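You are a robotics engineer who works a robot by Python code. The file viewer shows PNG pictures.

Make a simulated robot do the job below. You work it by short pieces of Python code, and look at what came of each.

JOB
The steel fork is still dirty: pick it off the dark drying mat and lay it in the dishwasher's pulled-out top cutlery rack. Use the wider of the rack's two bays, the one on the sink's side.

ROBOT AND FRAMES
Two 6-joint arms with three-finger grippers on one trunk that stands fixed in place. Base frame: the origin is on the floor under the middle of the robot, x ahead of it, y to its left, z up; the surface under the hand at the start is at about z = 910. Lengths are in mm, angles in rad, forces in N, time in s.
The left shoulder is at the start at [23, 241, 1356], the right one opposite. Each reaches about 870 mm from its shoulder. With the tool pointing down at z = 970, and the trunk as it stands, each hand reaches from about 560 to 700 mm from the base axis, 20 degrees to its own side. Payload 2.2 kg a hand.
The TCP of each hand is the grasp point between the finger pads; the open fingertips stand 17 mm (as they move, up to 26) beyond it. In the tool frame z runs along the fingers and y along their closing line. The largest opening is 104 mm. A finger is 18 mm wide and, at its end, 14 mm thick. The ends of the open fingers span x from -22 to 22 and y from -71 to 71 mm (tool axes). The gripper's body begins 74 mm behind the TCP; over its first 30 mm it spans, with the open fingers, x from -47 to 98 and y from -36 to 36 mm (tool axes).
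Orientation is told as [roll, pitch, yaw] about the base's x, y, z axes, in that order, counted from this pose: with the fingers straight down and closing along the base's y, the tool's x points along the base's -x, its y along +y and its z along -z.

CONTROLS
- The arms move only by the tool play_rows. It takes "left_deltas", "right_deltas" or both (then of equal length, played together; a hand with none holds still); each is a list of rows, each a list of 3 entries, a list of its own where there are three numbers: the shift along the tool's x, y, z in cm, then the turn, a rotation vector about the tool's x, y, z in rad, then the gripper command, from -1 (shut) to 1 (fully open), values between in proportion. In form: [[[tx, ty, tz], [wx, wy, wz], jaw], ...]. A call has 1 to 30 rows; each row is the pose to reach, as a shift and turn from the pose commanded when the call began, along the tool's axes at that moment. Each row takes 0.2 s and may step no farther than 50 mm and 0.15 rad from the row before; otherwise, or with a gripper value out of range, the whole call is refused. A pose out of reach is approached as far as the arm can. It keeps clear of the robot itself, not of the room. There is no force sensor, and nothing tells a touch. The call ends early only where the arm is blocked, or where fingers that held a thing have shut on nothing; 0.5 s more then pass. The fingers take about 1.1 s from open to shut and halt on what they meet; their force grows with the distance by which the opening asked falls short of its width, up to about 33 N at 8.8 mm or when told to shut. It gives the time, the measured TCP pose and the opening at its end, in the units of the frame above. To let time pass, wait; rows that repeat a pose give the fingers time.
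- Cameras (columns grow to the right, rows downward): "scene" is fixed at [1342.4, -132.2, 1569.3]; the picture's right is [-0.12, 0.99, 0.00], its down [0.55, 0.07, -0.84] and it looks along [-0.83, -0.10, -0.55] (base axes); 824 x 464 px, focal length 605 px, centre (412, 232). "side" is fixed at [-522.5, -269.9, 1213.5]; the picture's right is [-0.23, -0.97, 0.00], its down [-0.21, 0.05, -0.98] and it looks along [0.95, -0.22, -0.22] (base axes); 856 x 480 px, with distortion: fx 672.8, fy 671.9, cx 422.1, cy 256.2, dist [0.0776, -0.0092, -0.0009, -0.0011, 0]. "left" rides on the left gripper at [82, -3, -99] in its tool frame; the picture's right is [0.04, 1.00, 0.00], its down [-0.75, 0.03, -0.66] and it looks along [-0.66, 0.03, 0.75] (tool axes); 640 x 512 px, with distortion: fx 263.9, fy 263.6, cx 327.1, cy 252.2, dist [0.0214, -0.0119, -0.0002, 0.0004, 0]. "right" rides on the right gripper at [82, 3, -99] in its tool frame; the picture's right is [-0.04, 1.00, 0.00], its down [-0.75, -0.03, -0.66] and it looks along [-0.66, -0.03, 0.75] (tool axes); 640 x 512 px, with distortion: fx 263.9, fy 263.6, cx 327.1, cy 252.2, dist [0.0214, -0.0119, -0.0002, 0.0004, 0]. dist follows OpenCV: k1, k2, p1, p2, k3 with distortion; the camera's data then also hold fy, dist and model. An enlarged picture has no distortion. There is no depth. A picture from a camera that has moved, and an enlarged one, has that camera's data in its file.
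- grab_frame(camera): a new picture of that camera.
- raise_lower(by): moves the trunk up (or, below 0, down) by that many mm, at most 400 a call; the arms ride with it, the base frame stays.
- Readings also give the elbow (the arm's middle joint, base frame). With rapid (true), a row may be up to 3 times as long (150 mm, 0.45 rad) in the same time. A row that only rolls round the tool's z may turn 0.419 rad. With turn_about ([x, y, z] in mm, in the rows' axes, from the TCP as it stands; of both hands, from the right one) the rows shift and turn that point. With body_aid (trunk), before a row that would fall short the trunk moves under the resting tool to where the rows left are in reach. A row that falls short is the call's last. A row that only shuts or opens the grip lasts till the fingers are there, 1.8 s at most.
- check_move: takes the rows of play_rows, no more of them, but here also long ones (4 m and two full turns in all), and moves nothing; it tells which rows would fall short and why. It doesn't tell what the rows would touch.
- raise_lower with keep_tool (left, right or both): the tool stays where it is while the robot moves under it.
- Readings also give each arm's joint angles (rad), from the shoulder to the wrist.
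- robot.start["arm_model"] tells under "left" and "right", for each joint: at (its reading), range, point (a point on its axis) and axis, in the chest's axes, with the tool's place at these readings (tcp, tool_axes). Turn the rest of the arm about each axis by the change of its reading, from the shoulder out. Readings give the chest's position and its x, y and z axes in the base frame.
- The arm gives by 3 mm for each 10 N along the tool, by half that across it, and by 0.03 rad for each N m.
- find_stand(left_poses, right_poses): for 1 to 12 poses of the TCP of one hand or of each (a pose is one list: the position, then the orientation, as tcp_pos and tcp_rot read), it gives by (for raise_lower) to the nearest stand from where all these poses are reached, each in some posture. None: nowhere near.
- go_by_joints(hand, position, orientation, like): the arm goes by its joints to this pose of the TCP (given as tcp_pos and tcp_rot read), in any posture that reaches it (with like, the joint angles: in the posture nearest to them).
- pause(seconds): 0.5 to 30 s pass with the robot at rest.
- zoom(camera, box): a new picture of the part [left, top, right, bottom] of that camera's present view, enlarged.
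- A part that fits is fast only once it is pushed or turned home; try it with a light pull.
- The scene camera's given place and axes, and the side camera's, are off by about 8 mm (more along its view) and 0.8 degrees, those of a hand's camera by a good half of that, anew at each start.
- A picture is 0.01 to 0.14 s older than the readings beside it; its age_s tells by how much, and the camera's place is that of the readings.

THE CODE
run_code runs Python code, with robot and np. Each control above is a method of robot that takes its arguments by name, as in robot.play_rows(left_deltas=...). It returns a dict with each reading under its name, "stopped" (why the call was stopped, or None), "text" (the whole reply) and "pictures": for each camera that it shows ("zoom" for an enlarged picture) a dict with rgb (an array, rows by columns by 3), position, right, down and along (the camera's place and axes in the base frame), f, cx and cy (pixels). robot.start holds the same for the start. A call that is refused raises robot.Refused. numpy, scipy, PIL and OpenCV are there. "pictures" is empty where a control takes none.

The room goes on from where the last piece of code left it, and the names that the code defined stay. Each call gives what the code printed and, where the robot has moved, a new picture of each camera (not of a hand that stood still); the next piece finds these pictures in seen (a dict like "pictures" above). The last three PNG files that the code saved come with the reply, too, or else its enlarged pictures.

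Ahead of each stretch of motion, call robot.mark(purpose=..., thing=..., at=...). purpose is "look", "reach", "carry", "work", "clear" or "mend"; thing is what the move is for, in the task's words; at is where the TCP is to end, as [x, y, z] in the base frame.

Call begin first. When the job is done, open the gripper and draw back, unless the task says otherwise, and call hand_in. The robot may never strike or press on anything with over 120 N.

Request:
begin()

```text
The code runs in /workdir/runs/start0.
t: 0.0
left_tcp_pos: [615.2, 241.0, 1062.4]
left_tcp_rot: [0.001, 0.0, 0.0]
left_opening: 104.1
left_joint angles: [0.927, 0.0, 0.0, 1.082, 0.0, -1.998, 0.0]
left_elbow: [309.5, 242.7, 1171.3]
right_tcp_pos: [419.6, -494.7, 1121.4]
right_tcp_rot: [0.0, 0.001, 0.0]
right_opening: 104.2
right_joint angles: [-0.55, 2.22, 0.0, 1.745, 2.119, -0.911, 0.176]
right_elbow: [158.6, -517.8, 1516.2]
trunk travel left (down, up): [-548.0, 194.0]
chest position: [3.1, -0.1, 1355.7]
chest axes: [[0.9999, -0.0004, -0.0107], [0.0004, 1.0, 0.0001], [0.0107, -0.0001, 0.9999]]
at 0 s; pictures: scene, right, left, side
```

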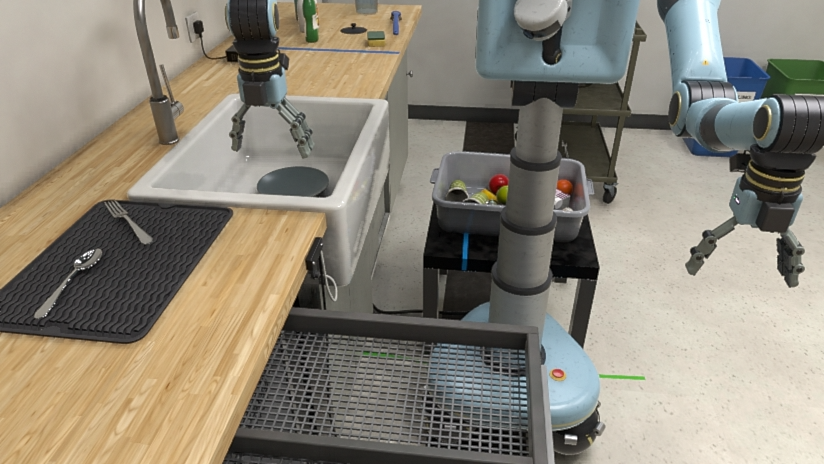

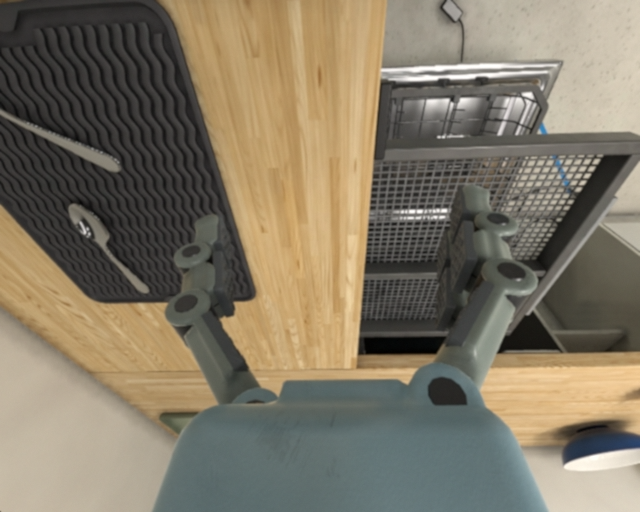

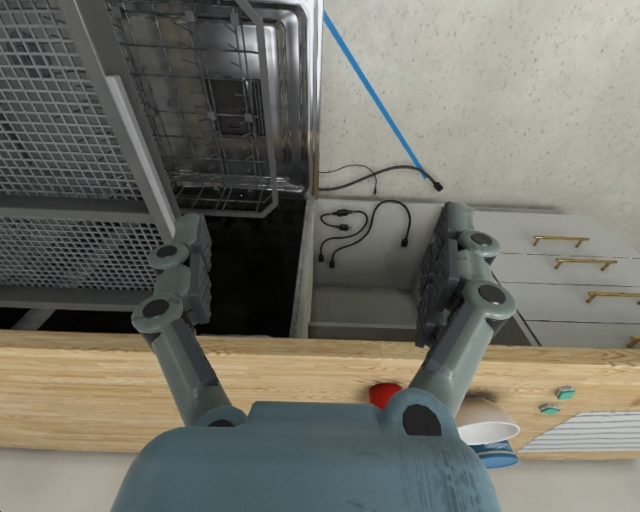

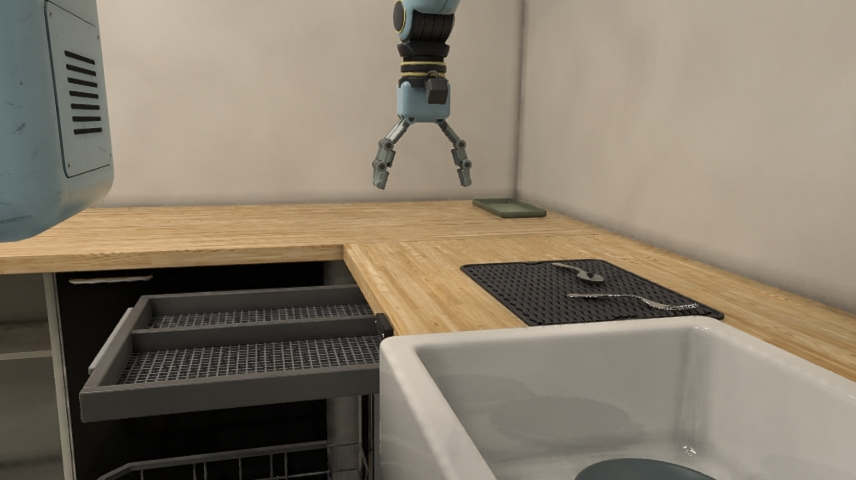

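```python
import json
s=robot.start
print(s.keys())
for k,v in s['pictures'].items():
    print(k,{a:(b if a!='rgb' else b.shape) for a,b in v.items()})
print(s['arm_model'])
z1=robot.zoom(camera='scene',box=[80,185,200,260])
z2=robot.zoom(camera='side',box=[550,250,720,330])
z3=robot.zoom(camera='right',box=[0,80,160,210])
for z in (z1,z2,z3):
    print({a:(b if a!='rgb' else b.shape) for a,b in z['pictures']['zoom'].items()})
```

```text
dict_keys(['stopped', 'text', 't', 'left_tcp_pos', 'left_tcp_rot', 'left_opening', 'left_joint angles', 'left_elbow', 'right_tcp_pos', 'right_tcp_rot', 'right_opening', 'right_joint angles', 'right_elbow', 'trunk travel left (down, up)', 'chest position', 'chest axes', 'pictures', 'arm_model'])
scene {'position': array([1342.4, -132.2, 1569.3]), 'right': array([-0.121 ,  0.9927,  0.    ]), 'down': array([ 0.5456,  0.0665, -0.8354]), 'along': array([-0.8292, -0.1011, -0.5497]), 'f': 604.8, 'cx': 412.0, 'cy': 232.0, 'age_s': 0.033, 'rgb': (464, 824, 3)}
right {'position': array([ 336.8, -492.7, 1221.5]), 'right': array([ 3.970e-02,  9.992e-01, -3.000e-04]), 'down': array([ 0.754 , -0.0298,  0.6563]), 'along': array([ 0.6557, -0.0263, -0.7545]), 'f': 263.9, 'cx': 327.1, 'cy': 252.2, 'fy': 263.6, 'dist': array([ 0.0214, -0.0119, -0.0002,  0.0004,  0.    ]), 'model': 'radial', 'age_s': 0.028, 'rgb': (512, 640, 3)}
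left {'position': array([ 532.5,  237.7, 1161. ]), 'right': array([-3.900e-02,  9.992e-01,  6.000e-04]), 'down': array([0.754 , 0.0291, 0.6563]), 'along': array([ 0.6558,  0.026 , -0.7544]), 'f': 263.9, 'cx': 327.1, 'cy': 252.2, 'fy': 263.6, 'dist': array([ 0.0214, -0.0119, -0.0002,  0.0004,  0.    ]), 'model': 'radial', 'age_s': 0.03, 'rgb': (512, 640, 3)}
side {'position': array([-522.5, -269.9, 1213.5]), 'right': array([-0.2299, -0.9732,  0.    ]), 'down': array([-0.2103,  0.0497, -0.9764]), 'along': array([ 0.9502, -0.2245, -0.2161]), 'f': 672.8, 'cx': 422.1, 'cy': 256.2, 'fy': 671.9, 'dist': array([ 0.0776, -0.0092, -0.0009, -0.0011,  0.    ]), 'model': 'radial', 'age_s': 0.041, 'rgb': (480, 856, 3)}
{'left': {'at': [0.9259, 0.0, 0.0, 1.08228, -0.00017, -1.99788, 0.0], 'range': [[-1.15192, 2.96706], [-0.40143, 2.56563], [0.0, 0.0], [0.03491, 2.51327], [-2.86234, 2.86234], [-2.00713, 2.00713], [-3.00197, 3.00197]], 'point': [[19.4, 170.4, 0.2], [19.4, 241.4, 0.2], [101.7, 241.4, -61.6], [312.1, 241.3, -181.6], [416.8, 241.3, -166.2], [611.9, 241.3, -74.8], [612.5, 241.3, -129.8]], 'axis': [[0.0, -1.0, 0.0001], [0.6007, 0.0001, 0.7995], [0.0, 0.0, 0.0], [0.0, -1.0, 0.0002], [-0.9057, 0.0, -0.424], [0.0, -1.0, 0.0], [-0.0108, 0.0, 0.9999]], 'slides': [False, False, False, False, False, False, False], 'tcp': [614.2, 241.3, -287.0], 'tool_axes': [[-0.9999, 0.0, -0.0108], [0.0, 1.0, 0.0], [0.0108, 0.0, -0.9999]]}, 'right': {'at': [-0.55048, 2.22041, 0.0, 1.7455, 2.11883, -0.91124, 0.17645], 'range': [[-1.15192, 2.96706], [-0.40143, 2.56563], [0.0, 0.0], [0.03491, 2.51327], [-2.86234, 2.86234], [-2.00713, 2.00713], [-3.00197, 3.00197]], 'point': [[19.4, -170.0, 0.3], [19.4, -241.0, 0.3], [52.0, -323.0, 53.4], [153.9, -514.3, 161.4], [247.4, -524.1, 112.8], [416.4, -494.3,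 -17.4], [417.0, -494.3, -72.4]], 'axis': [[0.0, -1.0, 0.0001], [-0.8525, 0.0001, 0.5227], [0.0, 0.0, 0.0], [0.4163, 0.605, 0.6788], [0.7845, 0.1384, -0.6045], [0.1755, -0.9845, 0.0024], [0.0108, -0.0005, -0.9999]], 'slides': [False, False, False, False, False, False, False], 'tcp': [418.7, -494.4, -229.6], 'tool_axes': [[-0.9999, 0.0, -0.0108], [0.0, 1.0, -0.0005], [0.0108, -0.0005, -0.9999]]}}
{'position': array([1342.4, -132.2, 1569.3]), 'right': array([-0.121 ,  0.9927,  0.    ]), 'down': array([ 0.5456,  0.0665, -0.8354]), 'along': array([-0.8292, -0.1011, -0.5497]), 'f': 3741.6, 'cx': 2094.8, 'cy': 290.8, 'age_s': 0.033, 'rgb': (464, 824, 3)}
{'position': array([-522.5, -269.9, 1213.5]), 'right': array([-0.2299, -0.9732,  0.    ]), 'down': array([-0.2103,  0.0497, -0.9764]), 'along': array([ 0.9502, -0.2245, -0.2161]), 'f': 3457.8, 'cx': -655.4, 'cy': 66.0, 'age_s': 0.041, 'rgb': (479, 856, 3)}
{'position': array([ 336.8, -492.7, 1221.5]), 'right': array([ 3.970e-02,  9.992e-01, -3.000e-04]), 'down': array([ 0.754 , -0.0298,  0.6563]), 'along': array([ 0.6557, -0.0263, -0.7545]), 'f': 1028.6, 'cx': 1283.8, 'cy': 675.0, 'age_s': 0.028, 'rgb': (512, 640, 3)}
at 0 s; pictures: 002_zoom.png, 003_zoom.png, 004_zoom.png
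```

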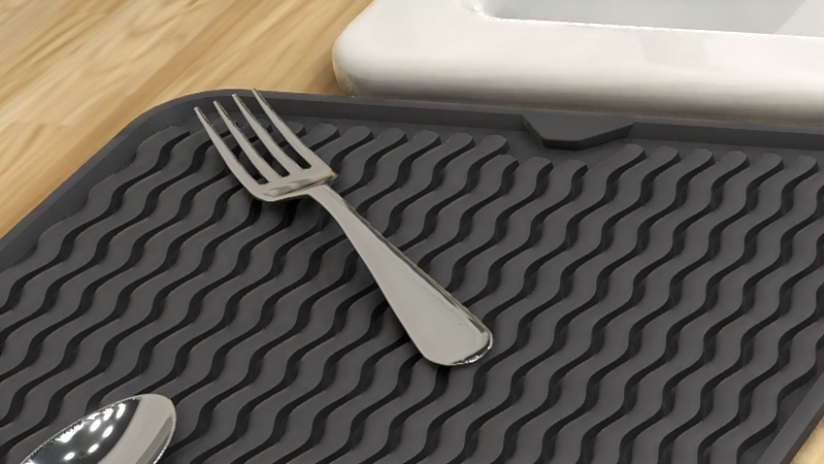

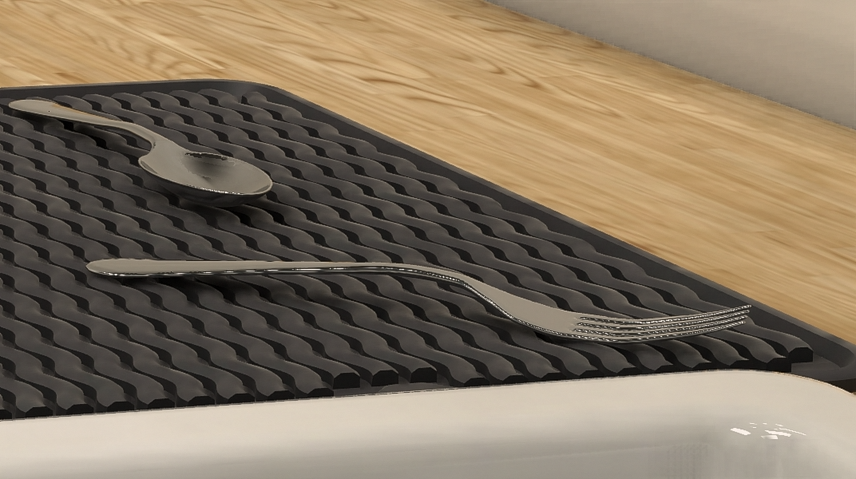

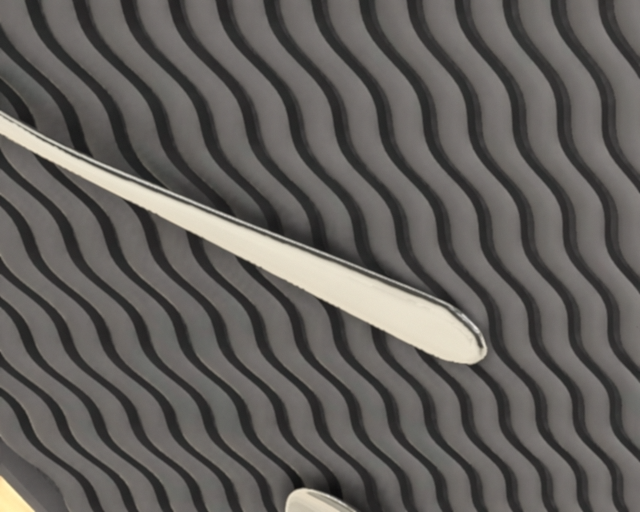

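```python
import cv2
from PIL import Image
from scipy.spatial.transform import Rotation as Rot
def ray(c,u,v):
    if 'dist' in c and c['dist'] is not None:
        K=np.array([[c['f'],0,c['cx']],[0,c.get('fy',c['f']),c['cy']],[0,0,1]])
        p=cv2.undistortPoints(np.array([[[u,v]]],float),K,np.array(c['dist']))[0,0]
    else:
        p=[(u-c['cx'])/c['f'],(v-c['cy'])/c['f']]
    d=c['along']+p[0]*c['right']+p[1]*c['down']
    return np.array(c['position'],float),d/np.linalg.norm(d)
def atz(c,u,v,z):
    o,d=ray(c,u,v); return o+d*(z-o[2])/d[2]
def tri(obs):
    A=np.zeros((3,3));b=np.zeros(3);rs=[]
    for c,u,v in obs:
        o,d=ray(c,u,v);M=np.eye(3)-np.outer(d,d);A+=M;b+=M@o;rs.append((o,M))
    p=np.linalg.solve(A,b)
    return p,[round(float(np.linalg.norm(M@(p-o))),1) for o,M in rs]
def proj(c,p):
    q=np.array(p)-c['position'];x=q@c['right']/(q@c['along']);y=q@c['down']/(q@c['along'])
    if 'dist' in c:
        k1,k2,p1,p2,k3=c['dist'];r2=x*x+y*y;s_=1+k1*r2+k2*r2*r2
        x,y=x*s_+2*p1*x*y+p2*(r2+2*x*x),y*s_+p1*(r2+2*y*y)+2*p2*x*y
    return np.array([c['cx']+c['f']*x,c['cy']+c.get('fy',c['f'])*y])
np.set_printoptions(precision=3,suppress=True)
Z1,Z2,Z3=[z['pictures']['zoom'] for z in (z1,z2,z3)]
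P=robot.start['pictures']
print('handle end',tri([(Z1,470,360),(Z2,87,266),(Z3,485,355)]))
print(tri([(Z1,470,360),(Z2,87,266)]),tri([(Z1,470,360),(Z3,485,355)]),tri([(Z2,87,266),(Z3,485,355)]))
print('tine',tri([(Z1,196,108),(Z2,750,306)]),tri([(Z1,253,89),(Z2,745,322)]))
for z in (915,920,925): print(z,atz(Z1,470,360,z),atz(Z2,87,266,z),atz(Z3,485,355,z))
z4=robot.zoom(camera='scene',box=[200,20,340,170])
z5=robot.zoom(camera='side',box=[340,70,510,200])
z6=robot.zoom(camera='right',box=[340,100,640,380])
Z4,Z5,Z6=[z['pictures']['zoom'] for z in (z4,z5,z6)]
```

```text
handle end (array([ 458.98 , -745.087,  915.348]), [2.1, 2.8, 2.3])
(array([ 456.045, -745.158,  914.52 ]), [1.6, 1.6]) (array([ 460.097, -743.26 ,  918.777]), [0.1, 0.1]) (array([ 462.964, -748.075,  911.638]), [0.8, 0.8])
tine (array([ 337.778, -900.603,  924.58 ]), [1.3, 1.3]) (array([ 323.116, -888.556,  924.581]), [1.1, 1.1])
915 [ 454.914 -746.908  915.   ] [ 450.698 -741.426  915.   ] [ 461.613 -746.292  915.   ]
920 [ 461.696 -742.21   920.   ] [ 434.397 -733.528  920.   ] [ 459.577 -742.155  920.   ]
925 [ 468.478 -737.513  925.   ] [ 418.095 -725.63   925.   ] [ 457.541 -738.018  925.   ]
at 0 s; pictures: 005_zoom.png, 006_zoom.png, 007_zoom.png
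```

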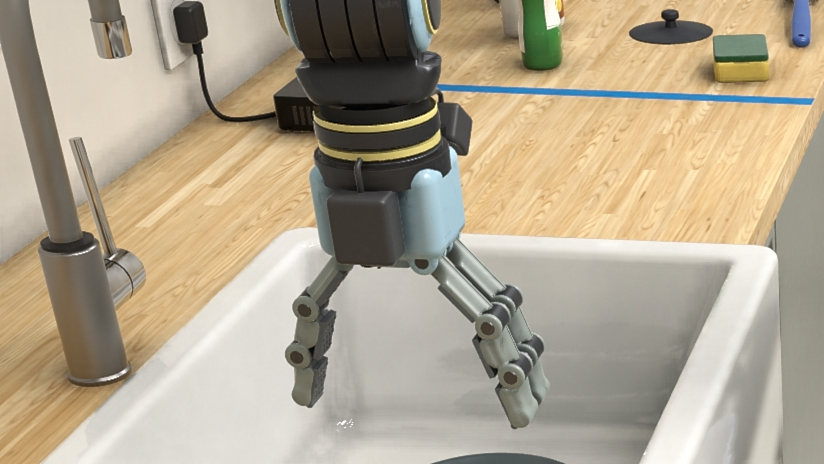

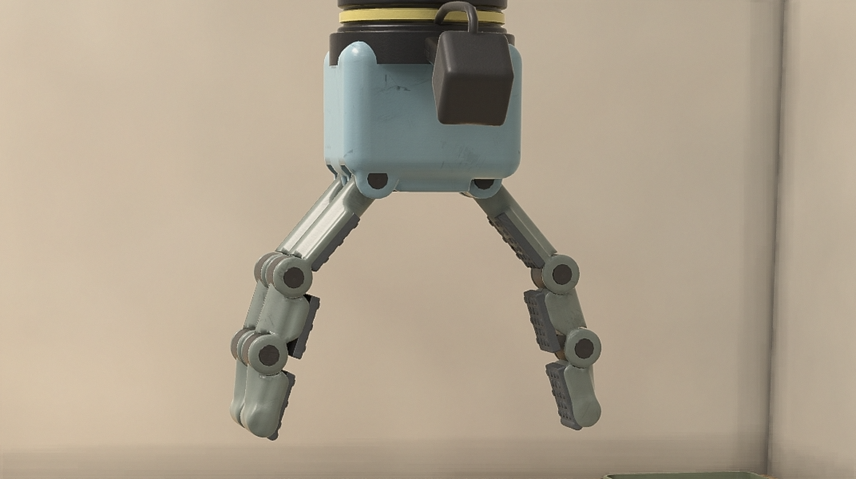

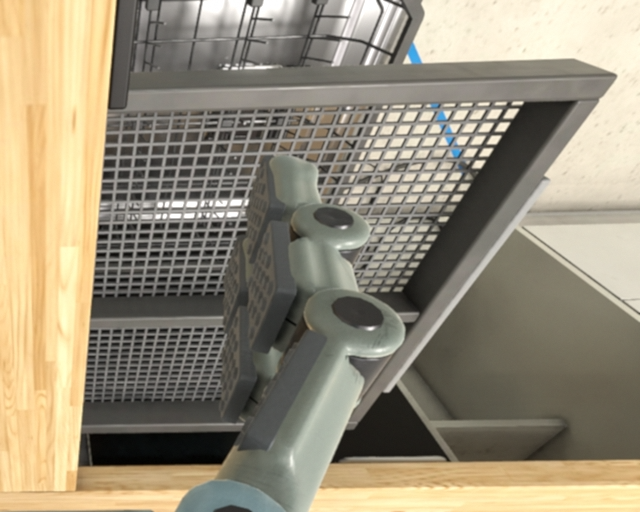

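```python
z7=robot.zoom(camera='scene',box=[210,270,570,464])
z8=robot.zoom(camera='side',box=[60,260,410,440])
z9=robot.zoom(camera='left',box=[0,0,330,330])
Z7,Z8,Z9=[z['pictures']['zoom'] for z in (z7,z8,z9)]
```

```text
at 0 s; pictures: 008_zoom.png, 009_zoom.png, 010_zoom.png
```

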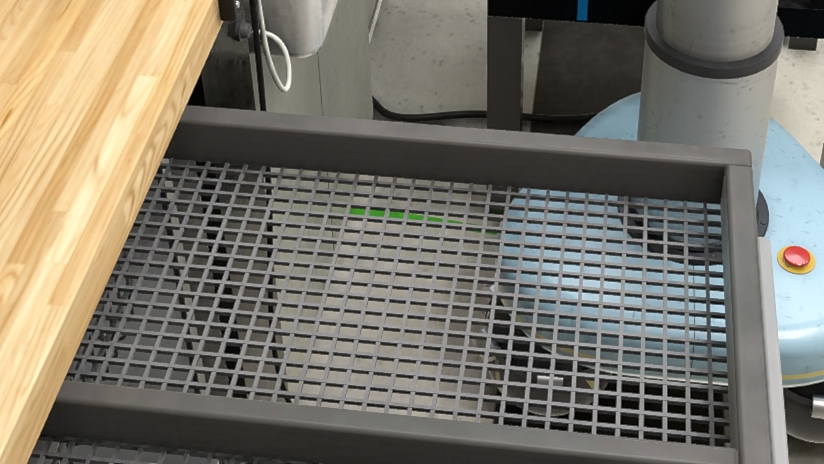

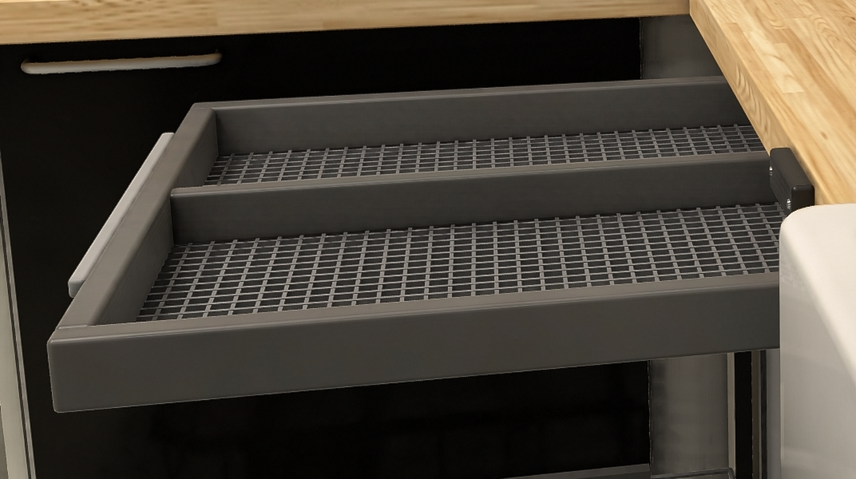

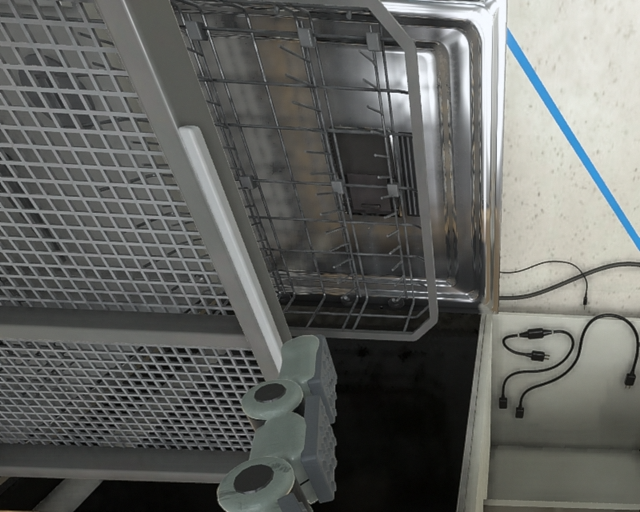

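```python
print('near outer top corner',tri([(Z7,750,150),(Z8,49,341),(Z6,616,74)]))
print('near inner top corner',tri([(Z7,725,166),(Z8,88,325),(Z6,578,100)]))
print('divider near top at front',tri([(Z7,738,449),(Z8,171,196),(Z6,417,313)]))
print('divider near floor at front',tri([(Z8,174,245),(Z6,403,293)]))
print('near floor corner',tri([(Z7,720,204),(Z6,526,102)]))
for z in (800,810,820,830):
    print(z,atz(Z7,720,204,z),atz(Z7,165,158,z),atz(Z8,174,245,z),atz(Z8,775,204,z))
for z in (850,860,870):
    print(z,atz(Z7,725,166,z),atz(Z7,180,122,z),atz(Z7,738,449,z),atz(Z7,62,380,z))
print('counter edge',atz(P['right'],387,0,910),atz(P['right'],358,367,910),atz(P['scene'],325,213,910),atz(P['scene'],207,463,910),atz(P['side'],344,244,910),atz(P['side'],397,333,910))
print('counter corner',tri([(P['right'],358,367),(P['side'],344,244)]))
za=robot.zoom(camera='scene',box=[0,180,260,350])
zb=robot.zoom(camera='side',box=[450,230,740,340])
zc=robot.zoom(camera='right',box=[0,0,300,320])
ZA,ZB,ZC=[z['pictures']['zoom'] for z in (za,zb,zc)]
```

```text
near outer top corner (array([488.665,  -4.743, 809.019]), [3.5, 1.7, 3.7])
near inner top corner (array([509.034, -23.202, 809.342]), [2.6, 2.9, 3.1])
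divider near top at front (array([769.727, -26.506, 804.549]), [4.0, 3.4, 5.2])
divider near floor at front (array([779.753, -20.286, 760.981]), [2.1, 2.1])
near floor corner (array([523.35 , -29.737, 779.468]), [5.8, 5.8])
800 [538.949 -27.957 800.   ] [ 540.508 -472.878  800.   ] [662.822 -43.821 800.   ] [ 651.851 -462.915  800.   ]
810 [549.393 -29.312 810.   ] [ 550.932 -468.45   810.   ] [634.157 -49.288 810.   ] [ 623.451 -458.247  810.   ]
820 [559.837 -30.667 820.   ] [ 561.355 -464.021  820.   ] [605.491 -54.756 820.   ] [ 595.05  -453.579  820.   ]
830 [570.281 -32.022 830.   ] [ 571.779 -459.593  830.   ] [576.826 -60.223 830.   ] [ 566.65  -448.912  830.   ]
850 [550.151 -29.661 850.   ] [ 551.289 -451.379  850.   ] [799.505 -30.854 850.   ] [ 799.913 -454.133  850.   ]
860 [561.165 -31.086 860.   ] [ 562.287 -446.942  860.   ] [807.053 -32.263 860.   ] [ 807.455 -449.657  860.   ]
870 [572.179 -32.512 870.   ] [ 573.285 -442.505  870.   ] [814.6   -33.672 870.   ] [ 814.997 -445.181  870.   ]
counter edge [ 325.618 -441.525  910.   ] [ 991.627 -441.476  910.   ] [ 298.345 -442.026  910.   ] [ 902.401 -444.998  910.   ] [ 977.597 -442.138  910.   ] [ 343.464 -439.034  910.   ]
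counter corner (array([ 994.078, -442.623,  907.702]), [1.7, 1.7])
at 0 s; pictures: 011_zoom.png, 012_zoom.png, 013_zoom.png
```

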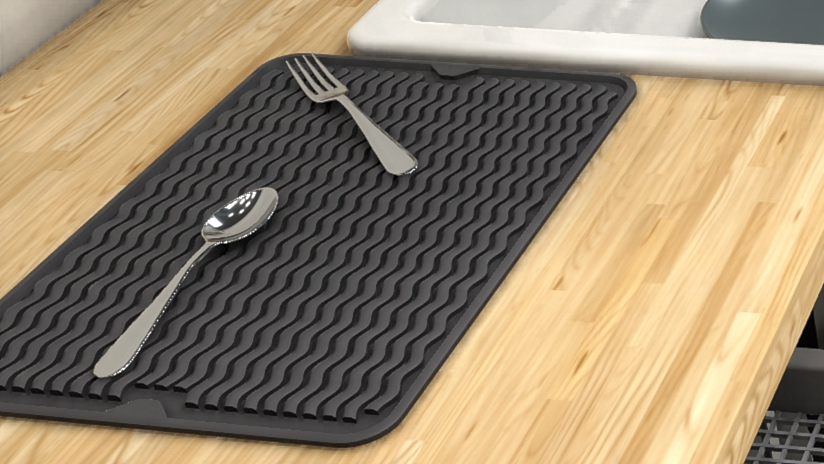

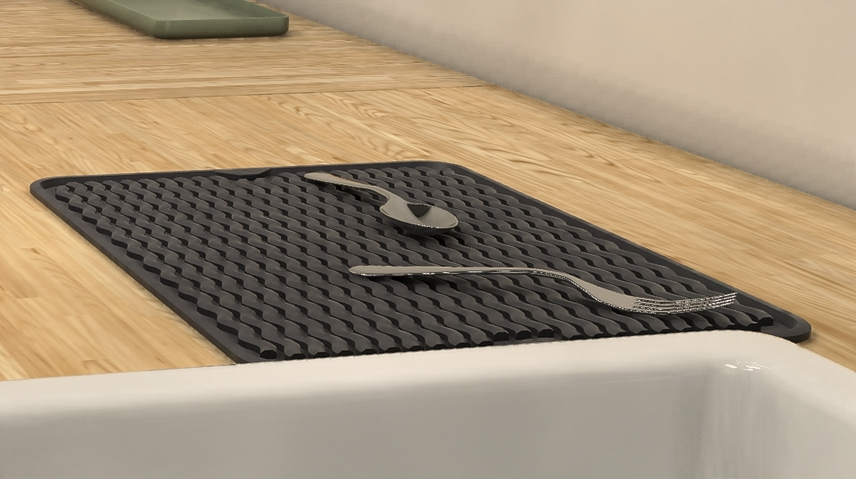

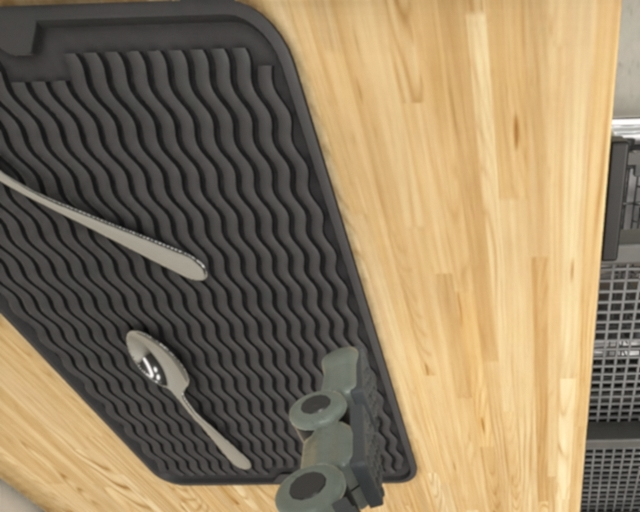

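```python
from scipy.optimize import least_squares
AM=robot.start['arm_model']['right']
R0=np.diag([-1.,1,-1])
def Rof(rpy): return Rot.from_euler('xyz',rpy).as_matrix()@R0
def rpyof(R): return Rot.from_matrix(R@R0.T).as_euler('xyz')
CA=np.array(robot.start['chest axes']).T; CP=np.array(robot.start['chest position'])
def fk(q,dz=0):
    R=np.eye(3);t=np.zeros(3);pts=[]
    for i in range(7):
        a=np.array(AM['axis'][i]);p=np.array(AM['point'][i]);pts.append(R@p+t)
        if np.linalg.norm(a)<.5: continue
        Ri=Rot.from_rotvec(a/np.linalg.norm(a)*(q[i]-AM['at'][i])).as_matrix()
        t=t+R@(p-Ri@p);R=R@Ri
    c=CP+[0,0,dz]
    return c+CA@(R@np.array(AM['tcp'])+t),CA@R@np.array(AM['tool_axes']).T,[c+CA@p for p in pts]
idx=[0,1,3,4,5,6]
lo=np.array(AM['range'])[idx,0];hi=np.array(AM['range'])[idx,1]
def ik(p,R,q0,dz):
    def f(x):
        q=np.zeros(7);q[idx]=x;pp,RR,_=fk(q,dz)
        return np.r_[pp-p,200*Rot.from_matrix(RR@R.T).as_rotvec()]
    r=least_squares(f,np.clip(np.array(q0)[idx],lo+1e-4,hi-1e-4),bounds=(lo,hi));q=np.zeros(7);q[idx]=r.x
    return q,np.linalg.norm(r.fun)
q0=np.array(robot.start['right_joint angles'])
print(fk(q0)[:2])
E=np.array([459.,-745,917]);T=np.array([331.,-894,925]);u=(T-E);u[2]=0;u/=np.linalg.norm(u)
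yaw=np.arctan2(-u[1],-u[0]);print(yaw,u)
def Rg(yaw,a,b):
    return Rof([0,0,yaw])@Rot.from_rotvec([np.radians(a),0,0]).as_matrix()@Rot.from_rotvec([0,np.radians(b),0]).as_matrix()
G=E+80*u;G[2]=942
for a,b in [(0,0),(5,5),(8,5),(10,0),(10,5),(10,8),(12,5),(15,5)]:
    R=Rg(yaw,a,b);g=G-[0,0,22];g=g-22*R[:,2]
    w=g-212*R[:,2]
    fs=robot.find_stand(right_poses=[list(g)+list(rpyof(R))])
    q,e=ik(g,R,q0,-180)
    print(a,b,R[:,2],round(np.linalg.norm(w-[22.5,-241,1176])),q,round(e,1),fs['text'])
print('tap',tri([(P['scene'],168,142),(P['scene'],168,142)]) if 0 else atz(P['scene'],168,142,910))
```

```text
(array([ 419.332, -494.784, 1121.771]), array([[-1.   ,  0.001,  0.001],
       [ 0.001,  1.   , -0.   ],
       [-0.001, -0.   , -1.   ]]))
0.8610656928853803 [-0.652 -0.759  0.   ]
0 0 [ 0.  0. -1.] 683 [-1.152  2.117  0.     0.526  2.777 -1.21  -1.74 ] 20.9 by: None
5 5 [ 0.009 -0.123 -0.992] 659 [-1.152  2.138  0.     0.554  2.701 -1.15  -1.681] 5.0 by: None
8 5 [ 0.048 -0.156 -0.986] 647 [-1.092  2.118  0.     0.623  2.641 -1.087 -1.648] 0.0 by: None
10 0 [ 0.132 -0.113 -0.985] 644 [-1.032  2.069  0.     0.658  2.676 -1.054 -1.702] 0.0 by: None
10 5 [ 0.074 -0.179 -0.981] 639 [-1.002  2.089  0.     0.72   2.537 -1.022 -1.591] 0.0 by: -200.0
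10 8 [ 0.04  -0.218 -0.975] 637 [-0.996  2.103  0.     0.749  2.464 -1.011 -1.527] 0.0 by: -200.0
12 5 [ 0.1   -0.201 -0.974] 632 [-0.924  2.058  0.     0.802  2.435 -0.968 -1.532] 0.0 by: -200.0
15 5 [ 0.139 -0.234 -0.962] 620 [-0.816  2.008  0.     0.906  2.278 -0.905 -1.44 ] 0.0 by: -200.0
tap [   7.053 -924.954  910.   ]
at 0 s; pictures: scene, side
```

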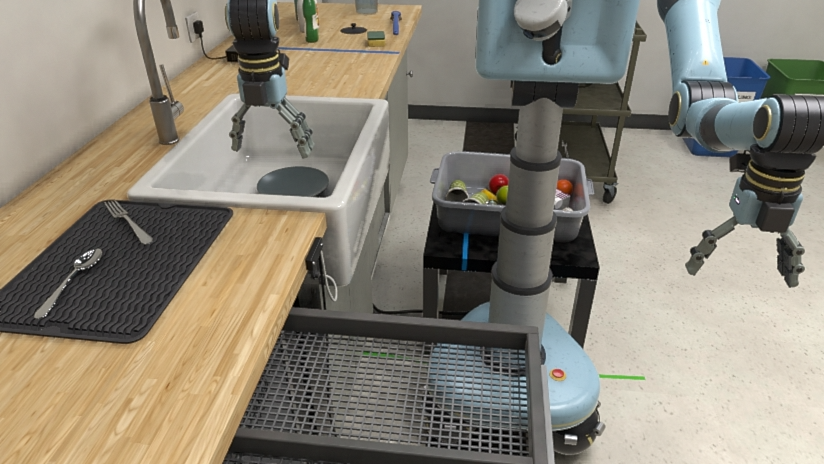

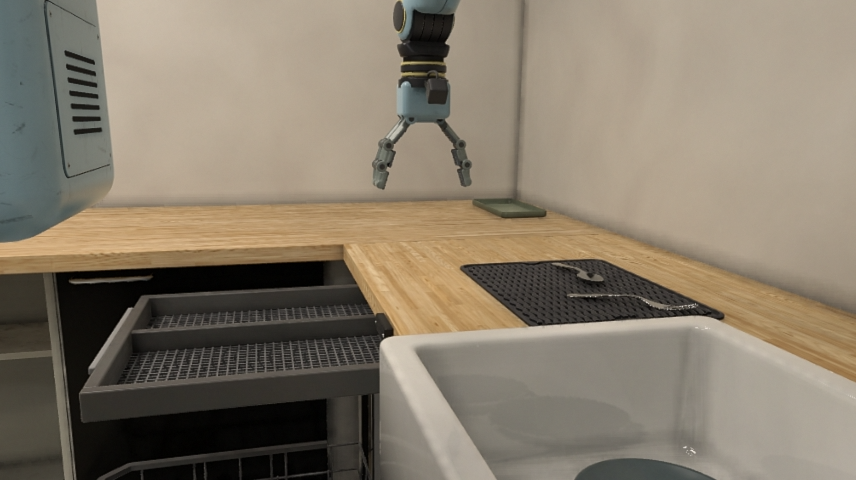

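```python
n=np.array([-u[1],u[0],0])
Es=tri([(Z1,470,360),(Z2,87,266)])[0]
def onplane(c,uu,vv,p0=Es):
    o,d=ray(c,uu,vv);return o+d*((p0-o)@n)/(d@n)
for px in [(87,266),(130,268),(200,267),(280,266),(340,266),(400,268),(440,274),(470,283),(510,305),(560,326),(610,332),(680,326),(748,314)]:
    p=onplane(Z2,*px);print(px,round((p-Es)@u,1),round(p[2],1))
# widths from the scene zoom
for a,b,z in [((420,352),(490,333),916),((390,305),(436,281),920),((362,255),(393,244),924),((340,222),(362,215),927),((322,202),(342,196),926)]:
    pa,pb=atz(Z1,*a,z),atz(Z1,*b,z);print(round(((pa+pb)/2-Es)@u,1),round((pa-Es)@n,1),round((pb-Es)@n,1))
zd=robot.zoom(camera='side',box=[560,270,703,330])
ze=robot.zoom(camera='scene',box=[670,190,824,300])
```

```text
(87, 266) -1.1 913.1
(130, 268) 12.7 914.3
(200, 267) 34.7 917.5
(280, 266) 59.4 921.0
(340, 266) 77.6 923.4
(400, 268) 95.5 925.1
(440, 274) 107.4 924.7
(470, 283) 116.3 923.1
(510, 305) 128.3 917.8
(560, 326) 143.1 913.2
(610, 332) 157.3 913.3
(680, 326) 176.6 917.9
(748, 314) 194.9 924.1
13.1 10.4 -10.0
43.0 8.5 -7.7
68.9 5.4 -4.4
87.9 4.3 -2.6
105.7 3.5 -2.7
at 0 s; pictures: 023_zoom.png, 024_zoom.png
```

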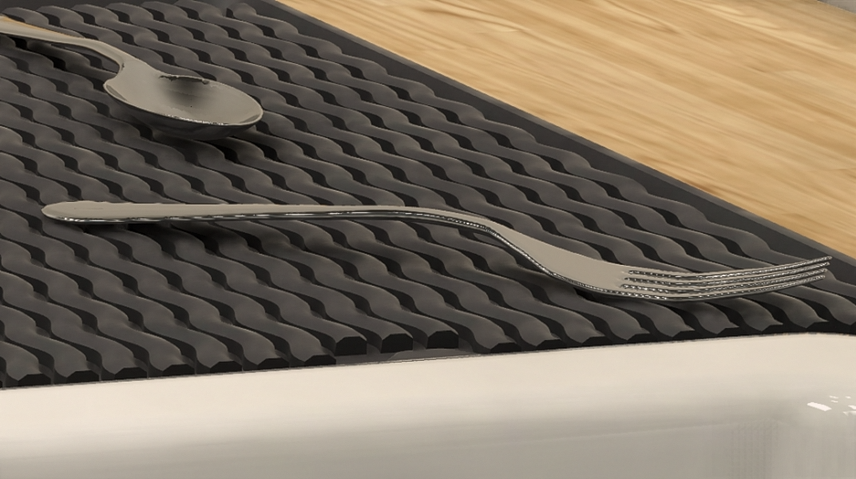

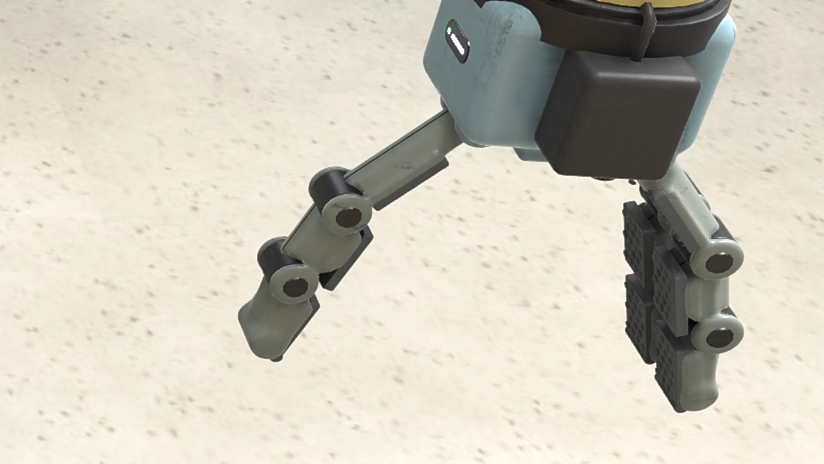

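```python
from scipy.spatial.transform import Slerp
def rows_from(p0,Rc,poses):
    return [[list(map(float,Rc.T@(p-p0)/10)),list(map(float,Rot.from_matrix(Rc.T@R).as_rotvec())),float(j)] for p,R,j in poses]
def slerp(Ra,Rb,t): return Ra@Rot.from_rotvec(t*Rot.from_matrix(Ra.T@Rb).as_rotvec()).as_matrix()
p0=np.array(robot.start['right_tcp_pos']);Rs=Rof(robot.start['right_tcp_rot'])
for dz in (-140,-160):
  for a,b in [(9,3),(10,2),(11,2),(12,2)]:
    R=Rg(yaw,a,b);c=E+86*u;c[2]=926;g=c-17*R[:,2];pre=g-50*R[:,2]
    off=np.array([0,0,-dz])
    r=robot.check_move(right_deltas=rows_from(p0,Rs,[(pre+off,R,0),(g+off,R,0),(g+off+[0,0,40],R,0)]))
    q,e=ik(g,R,q0,dz)
    print(dz,a,b,g,q,round(e,1),r['text'])
```

```text
-140 9 3 [ 401.525 -807.829  942.768] [-1.152  2.089  0.     0.658  2.718 -0.977 -1.691] 4.1 right hand would fall short: row 2 (row 2: joint 1 at its end (1 is at the shoulder); short by 6.0 mm and 0.0 rad; another posture of the arm reaches the last pose; with body_aid the robot looks for a place from which the rows are in reach)
-140 10 2 [ 401.109 -807.862  942.732] [-1.152  2.081  0.     0.655  2.742 -0.969 -1.711] 2.0 every row is in reach
-140 11 2 [ 400.887 -807.672  942.677] [-1.143  2.077  0.     0.667  2.733 -0.953 -1.708] 0.0 every row is in reach
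-140 12 2 [ 400.667 -807.482  942.618] [-1.101  2.062  0.     0.711  2.682 -0.918 -1.683] 0.0 every row is in reach
-160 9 3 [ 401.525 -807.829  942.768] [-1.148  2.1    0.     0.603  2.731 -1.048 -1.707] 0.0 every row is in reach
-160 10 2 [ 401.109 -807.862  942.732] [-1.108  2.081  0.     0.64   2.707 -1.019 -1.704] 0.0 every row is in reach
-160 11 2 [ 400.887 -807.672  942.677] [-1.062  2.066  0.     0.688  2.654 -0.984 -1.678] 0.0 every row is in reach
-160 12 2 [ 400.667 -807.482  942.618] [-1.02   2.05   0.     0.731  2.602 -0.953 -1.651] 0.0 every row is in reach
at 0 s; pictures: scene, side
```

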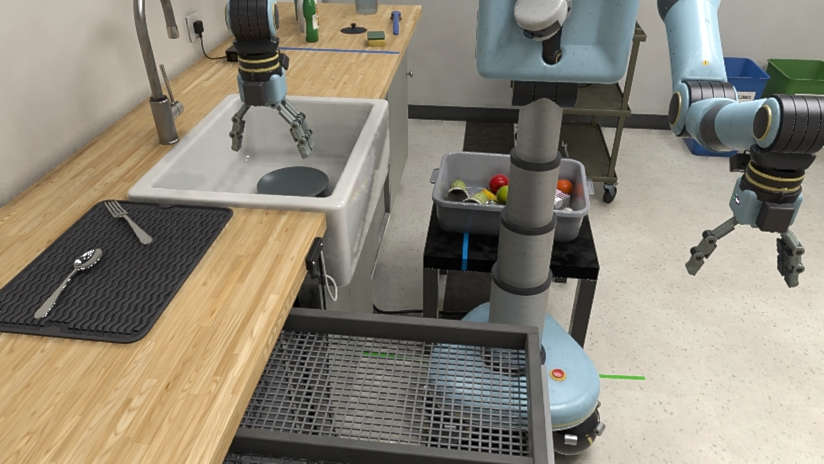

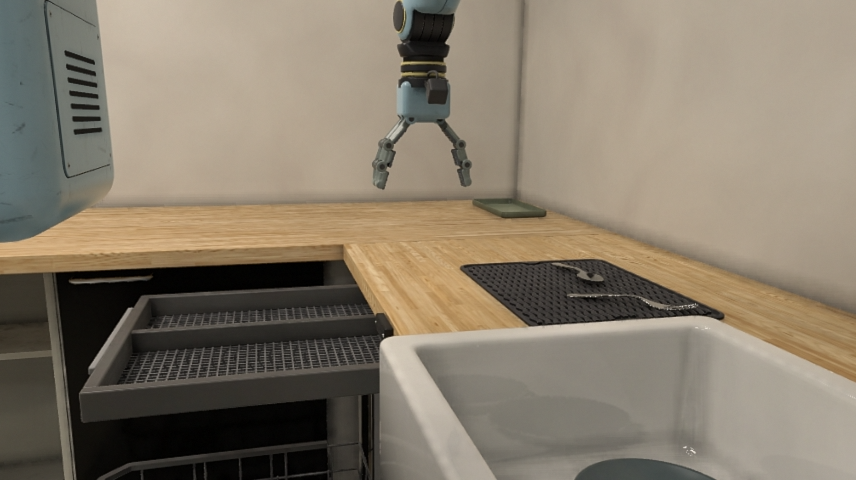

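```python
rng=np.random.default_rng(0)
def allik(p,R,dz,N=40):
    S=[]
    for i in range(N):
        q=np.zeros(7);q[idx]=rng.uniform(lo,hi);q,e=ik(p,R,q,dz)
        if e<.3 and not any(np.abs(q-s_).max()<.02 for s_ in S): S.append(q)
    return S
for dz in (-120,-160,-200):
    R=Rg(yaw,10,2);c=E+86*u;c[2]=926;g=c-17*R[:,2];pre=g-60*R[:,2]
    print('dz',dz)
    for nm,p,RR in [('grasp',g,R),('pre',pre,R),('over',np.array([620,-300,990.]),R),('place',np.array([630,-240,795.]),R),('place90',np.array([630,-240,795.]),Rg(1.57,10,2)),('start',p0,Rs)]:
        for q in allik(p,RR,dz): print('  ',nm,q,fk(q,dz)[2][3])
```

```text
dz -120
   grasp [ 0.835  1.036  0.     0.584 -2.531  1.51   1.475] [ 171.509 -536.4   1139.304]
   grasp [ 0.835  1.036  0.     0.584  0.611 -1.51  -1.666] [ 171.472 -536.411 1139.279]
   pre [-0.914  2.033  0.     0.776 -0.649  1.019  1.54 ] [ 162.852 -548.328 1303.77 ]
   pre [ 0.79   1.108  0.     0.776  0.689 -1.665 -1.589] [ 151.614 -548.348 1148.339]
   pre [-0.913  2.033  0.     0.776  2.492 -1.02  -1.601] [ 162.797 -548.352 1303.773]
   pre [ 0.79   1.108  0.     0.776 -2.453  1.665  1.553] [ 151.646 -548.338 1148.351]
   place [ 0.809 -0.053  0.     0.821 -0.181 -1.516 -0.822] [ 289.229 -222.936 1018.507]
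   place90 [ 0.744 -0.016  0.     0.94  -0.048 -1.5   -1.559] [ 274.952 -235.786 1001.421]
   start [-0.301  2.274  0.     1.701  2.237 -1.178  0.107] [ 119.201 -502.993 1437.706]
dz -160
   grasp [-1.108  2.081  0.     0.64   2.707 -1.019 -1.704] [ 186.368 -540.67  1241.718]
   grasp [ 0.881  1.06   0.     0.64   0.592 -1.6   -1.657] [ 170.146 -540.665 1111.071]
   grasp [-1.108  2.081  0.     0.64  -0.434  1.018  1.438] [ 186.42  -540.646 1241.691]
   grasp [ 0.881  1.06   0.     0.64  -2.55   1.6    1.485] [ 170.18  -540.654 1111.093]
   pre [-0.795  2.031  0.     0.779 -0.741  1.104  1.568] [ 153.277 -548.674 1279.49 ]
   pre [ 0.9    1.111  0.     0.779 -2.525  1.749  1.528] [ 159.896 -548.691 1123.489]
   pre [ 0.9    1.111  0.     0.779  0.617 -1.749 -1.613] [ 159.864 -548.702 1123.475]
   pre [-0.794  2.031  0.     0.779  2.401 -1.105 -1.573] [ 153.221 -548.699 1279.487]
   place [ 0.812 -0.056  0.     0.941 -0.183 -1.637 -0.842] [ 289.806 -222.042  979.295]
   place90 [ 0.755 -0.017  0.     1.047 -0.049 -1.617 -1.564] [ 277.429 -235.513  964.125]
   start [-0.25   2.319  0.     1.658  2.3   -1.253  0.067] [ 111.823 -492.606 1413.678]
dz -200
   grasp [ 0.97   1.07   0.     0.66  -2.607  1.682  1.472] [ 174.729 -542.266 1086.22 ]
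   grasp [-0.973  2.071  0.     0.66   2.588 -1.089 -1.664] [ 176.287 -542.277 1221.728]
   grasp [ 0.97   1.07   0.     0.66   0.535 -1.682 -1.67 ] [ 174.695 -542.277 1086.198]
   grasp [-0.973  2.072  0.     0.66  -0.553  1.089  1.477] [ 176.343 -542.252 1221.71 ]
   pre [-0.712  2.046  0.     0.756  2.357 -1.191 -1.57 ] [ 149.012 -546.332 1253.455]
   pre [ 1.044  1.095  0.     0.756  0.504 -1.827 -1.659] [ 172.864 -546.342 1101.641]
   pre [-0.713  2.046  0.     0.756 -0.784  1.191  1.572] [ 149.068 -546.306 1253.461]
   pre [ 1.045  1.095  0.     0.756 -2.638  1.827  1.483] [ 172.895 -546.33  1101.659]
   place [ 0.833 -0.058  0.     1.029 -0.187 -1.745 -0.86 ] [ 294.311 -221.266  945.053]
   place90 [ 0.781 -0.017  0.     1.126 -0.05  -1.723 -1.568] [ 283.414 -235.277  930.895]
   start [-0.214  2.372  0.     1.6    2.368 -1.327  0.021] [ 106.86  -479.866 1389.42 ]
at 0 s; pictures: none, as the robot has not moved
```

```python
dz=-130
R=Rg(yaw,10,2);c=E+86*u;c[2]=926;g=c-17*R[:,2];pre=g-55*R[:,2]
qp,e=ik(pre,R,[0.8,1.1,0,.78,.68,-1.67,-1.6],dz);print(pre,qp,e)
for t in np.linspace(0,1,11):
    q=q0+(qp-q0)*t;p,RR,pts=fk(q);print(round(t,1),p,RR[:,2],pts[3],pts[5])
print('wall', atz(P['scene'],0,205,910),atz(P['scene'],130,115,910),atz(P['side'],700,262,910))
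for dz in (-110,-130,-150):
    q=qp
    print(dz)
    for p,RR in [(g,R),(g+[3,8,40],R),([480,-700,985],R),([560,-580,985],R),([620,-460,982],R),([645,-350,970],R),([650,-280,930],R),([645,-245,860],R),([640,-240,795],R)]:
        q,e=ik(np.array(p,float),RR,q,dz);print('  ',p,q,round(e,1),fk(q,dz)[2][3])
```

```text
[ 395.119 -800.186  996.863] [ 0.812  1.106  0.     0.768  0.672 -1.675 -1.597] 3.348140369533955e-13
0.0 [ 419.332 -494.784 1121.771] [ 0.001 -0.    -1.   ] [ 158.37  -514.563 1515.356] [ 419.091 -494.77  1333.974]
0.1 [ 441.009 -557.481 1165.599] [ 0.129 -0.077 -0.989] [ 122.398 -535.921 1503.485] [ 413.661 -541.249 1375.406]
0.2 [ 447.285 -620.453 1204.19 ] [ 0.227 -0.155 -0.961] [  91.795 -553.627 1483.248] [ 399.191 -587.489 1408.226]
0.3 [ 440.478 -680.591 1232.892] [ 0.29  -0.229 -0.929] [  68.456 -567.464 1456.3  ] [ 378.973 -631.951 1430.076]
0.4 [ 424.567 -734.617 1248.339] [ 0.319 -0.29  -0.902] [  53.805 -577.258 1424.711] [ 356.895 -673.049 1439.809]
0.5 [ 404.625 -779.374 1249.103] [ 0.318 -0.331 -0.888] [  48.704 -582.89  1390.836] [ 337.011 -709.217 1437.617]
0.6 [ 386.001 -812.155 1236.032] [ 0.296 -0.345 -0.891] [  53.405 -584.29  1357.169] [ 323.1   -738.976 1425.027]
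0.7 [ 373.411 -831.013 1212.168] [ 0.26  -0.33  -0.907] [  67.529 -581.439 1326.187] [ 318.246 -760.99  1404.742]
0.8 [ 370.147 -835.002 1182.258] [ 0.215 -0.287 -0.933] [  90.095 -574.374 1300.197] [ 324.493 -774.129 1380.351]
0.9 [ 377.592 -824.3   1151.949] [ 0.165 -0.22  -0.961] [ 119.579 -563.181 1281.188] [ 342.604 -777.516 1355.954]
1.0 [ 395.119 -800.186 1126.863] [ 0.109 -0.14  -0.984] [ 154.008 -547.998 1270.712] [ 371.968 -770.57  1335.711]
wall [  350.205 -1136.21    910.   ] [ -149.734 -1112.139   910.   ] [  632.276 -1109.881   910.   ]
-110
   [ 401.109 -807.862  942.732] [ 0.831  1.027  0.     0.562  0.61  -1.486 -1.672] 0.0 [ 172.894 -534.935 1147.009]
   [ 404.109 -799.862  982.732] [ 0.815  1.06   0.     0.693  0.638 -1.597 -1.616] 0.0 [ 164.283 -540.644 1151.513]
   [480, -700, 985] [ 0.787  0.898  0.     0.965  0.558 -1.737 -1.366] 0.0 [ 193.857 -509.692 1114.618]
   [560, -580, 985] [ 0.887  0.624  0.     1.044  0.32  -1.837 -1.219] 0.0 [ 255.888 -441.878 1091.145]
   [620, -460, 982] [ 0.975  0.359  0.     1.009  0.103 -1.856 -1.107] 0.0 [ 303.73  -361.887 1087.66 ]
   [645, -350, 970] [ 0.986  0.147  0.     1.001 -0.046 -1.856 -0.991] 0.0 [ 320.575 -291.487 1080.586]
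   [650, -280, 930] [ 0.947  0.016  0.     0.958 -0.132 -1.781 -0.906] 0.0 [ 316.889 -246.857 1066.956]
   [645, -245, 860] [ 0.882 -0.045  0.     0.858 -0.173 -1.624 -0.844] 0.0 [ 304.464 -225.674 1048.455]
   [640, -240, 795] [ 0.868 -0.051  0.     0.68  -0.179 -1.435 -0.807] 0.0 [ 301.532 -223.757 1044.485]
-130
   [ 401.109 -807.862  942.732] [ 0.842  1.043  0.     0.602  0.61  -1.533 -1.662] 0.0 [ 170.519 -537.721 1131.864]
   [ 404.109 -799.862  982.732] [ 0.851  1.069  0.     0.71   0.62  -1.64  -1.618] 0.0 [ 165.565 -542.111 1138.374]
   [480, -700, 985] [ 0.822  0.904  0.     0.976  0.546 -1.779 -1.372] 0.0 [ 197.218 -510.992 1101.925]
   [560, -580, 985] [ 0.919  0.628  0.     1.055  0.312 -1.876 -1.225] 0.0 [ 260.168 -442.875 1079.173]
   [620, -460, 982] [ 1.003  0.361  0.     1.02   0.097 -1.895 -1.113] 0.0 [ 307.966 -362.523 1075.958]
   [645, -350, 970] [ 1.012  0.148  0.     1.015 -0.049 -1.896 -0.997] 0.0 [ 324.761 -291.823 1068.486]
   [650, -280, 930] [ 0.967  0.017  0.     0.983 -0.133 -1.826 -0.912] 0.0 [ 320.465 -246.921 1052.983]
   [645, -245, 860] [ 0.89  -0.046  0.     0.906 -0.174 -1.679 -0.853] 0.0 [ 306.082 -225.38  1030.813]
   [640, -240, 795] [ 0.857 -0.052  0.     0.763 -0.179 -1.506 -0.819] 0.0 [ 299.401 -223.302 1021.603]
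-150
   [ 401.109 -807.862  942.732] [ 0.865  1.056  0.     0.63   0.6   -1.578 -1.657] 0.0 [ 169.881 -539.848 1117.788]
   [ 404.109 -799.862  982.732] [ 0.896  1.074  0.     0.718  0.593 -1.681 -1.625] 0.0 [ 168.195 -542.917 1125.82 ]
   [480, -700, 985] [ 0.863  0.908  0.     0.982  0.529 -1.82  -1.38 ] 0.0 [ 201.447 -511.676 1089.705]
   [560, -580, 985] [ 0.955  0.63   0.     1.06   0.301 -1.915 -1.234] 0.0 [ 264.902 -443.4   1067.911]
   [620, -460, 982] [ 1.035  0.362  0.     1.026  0.09  -1.931 -1.12 ] 0.0 [ 312.434 -362.879 1065.11 ]
   [645, -350, 970] [ 1.041  0.149  0.     1.024 -0.053 -1.933 -1.003] 0.0 [ 329.143 -292.043 1057.288]
   [650, -280, 930] [ 0.99   0.017  0.     1.002 -0.135 -1.868 -0.919] 0.0 [ 324.41  -246.974 1039.978]
   [645, -245, 860] [ 0.903 -0.047  0.     0.945 -0.175 -1.731 -0.861] 0.0 [ 308.489 -225.114 1014.384]
   [640, -240, 795] [ 0.855 -0.054  0.     0.83  -0.179 -1.57  -0.83 ] 0.0 [ 298.901 -222.875 1000.963]
at 0 s; pictures: none, as the robot has not moved
```

```python
o,d=ray(P['scene'],173,35)
sp=[o+d*(x-o[0])/d[0] for x in (0,60,120)];print('spout candidates',sp)
assert all(s_[1]<-760 for s_ in sp)
hi_pre=pre+[0,0,130]
robot.mark(purpose='reach',thing='steel fork',at=list(map(float,hi_pre)))
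r1=robot.go_by_joints(hand='right',position=list(map(float,hi_pre)),orientation=list(map(float,rpyof(R))),like=list(map(float,qp)))
print(r1['text'])
```

```text
spout candidates [array([   0.   , -853.084, 1180.777]), array([  60.   , -820.863, 1198.142]), array([ 120.   , -788.643, 1215.508])]
t: 3.0
left_tcp_pos: [615.0, 240.9, 1062.4]
left_tcp_rot: [0.001, 0.0, 0.0]
left_opening: 104.1
left_joint angles: [0.927, 0.0, 0.0, 1.08, -0.002, -1.998, 0.0]
left_elbow: [309.5, 242.7, 1171.3]
right_tcp_pos: [395.6, -800.3, 1125.1]
right_tcp_rot: [-0.175, 0.035, 0.852]
right_opening: 104.2
right_joint angles: [0.801, 1.11, 0.0, 0.778, 0.681, -1.674, -1.587]
right_elbow: [153.5, -547.9, 1269.7]
trunk travel left (down, up): [-548.0, 194.0]
chest position: [2.9, -0.2, 1355.5]
chest axes: [[0.9999, 0.0, -0.0106], [0.0, 1.0, 0.0003], [0.0106, -0.0003, 0.9999]]
at 3 s; pictures: scene, right, side
```

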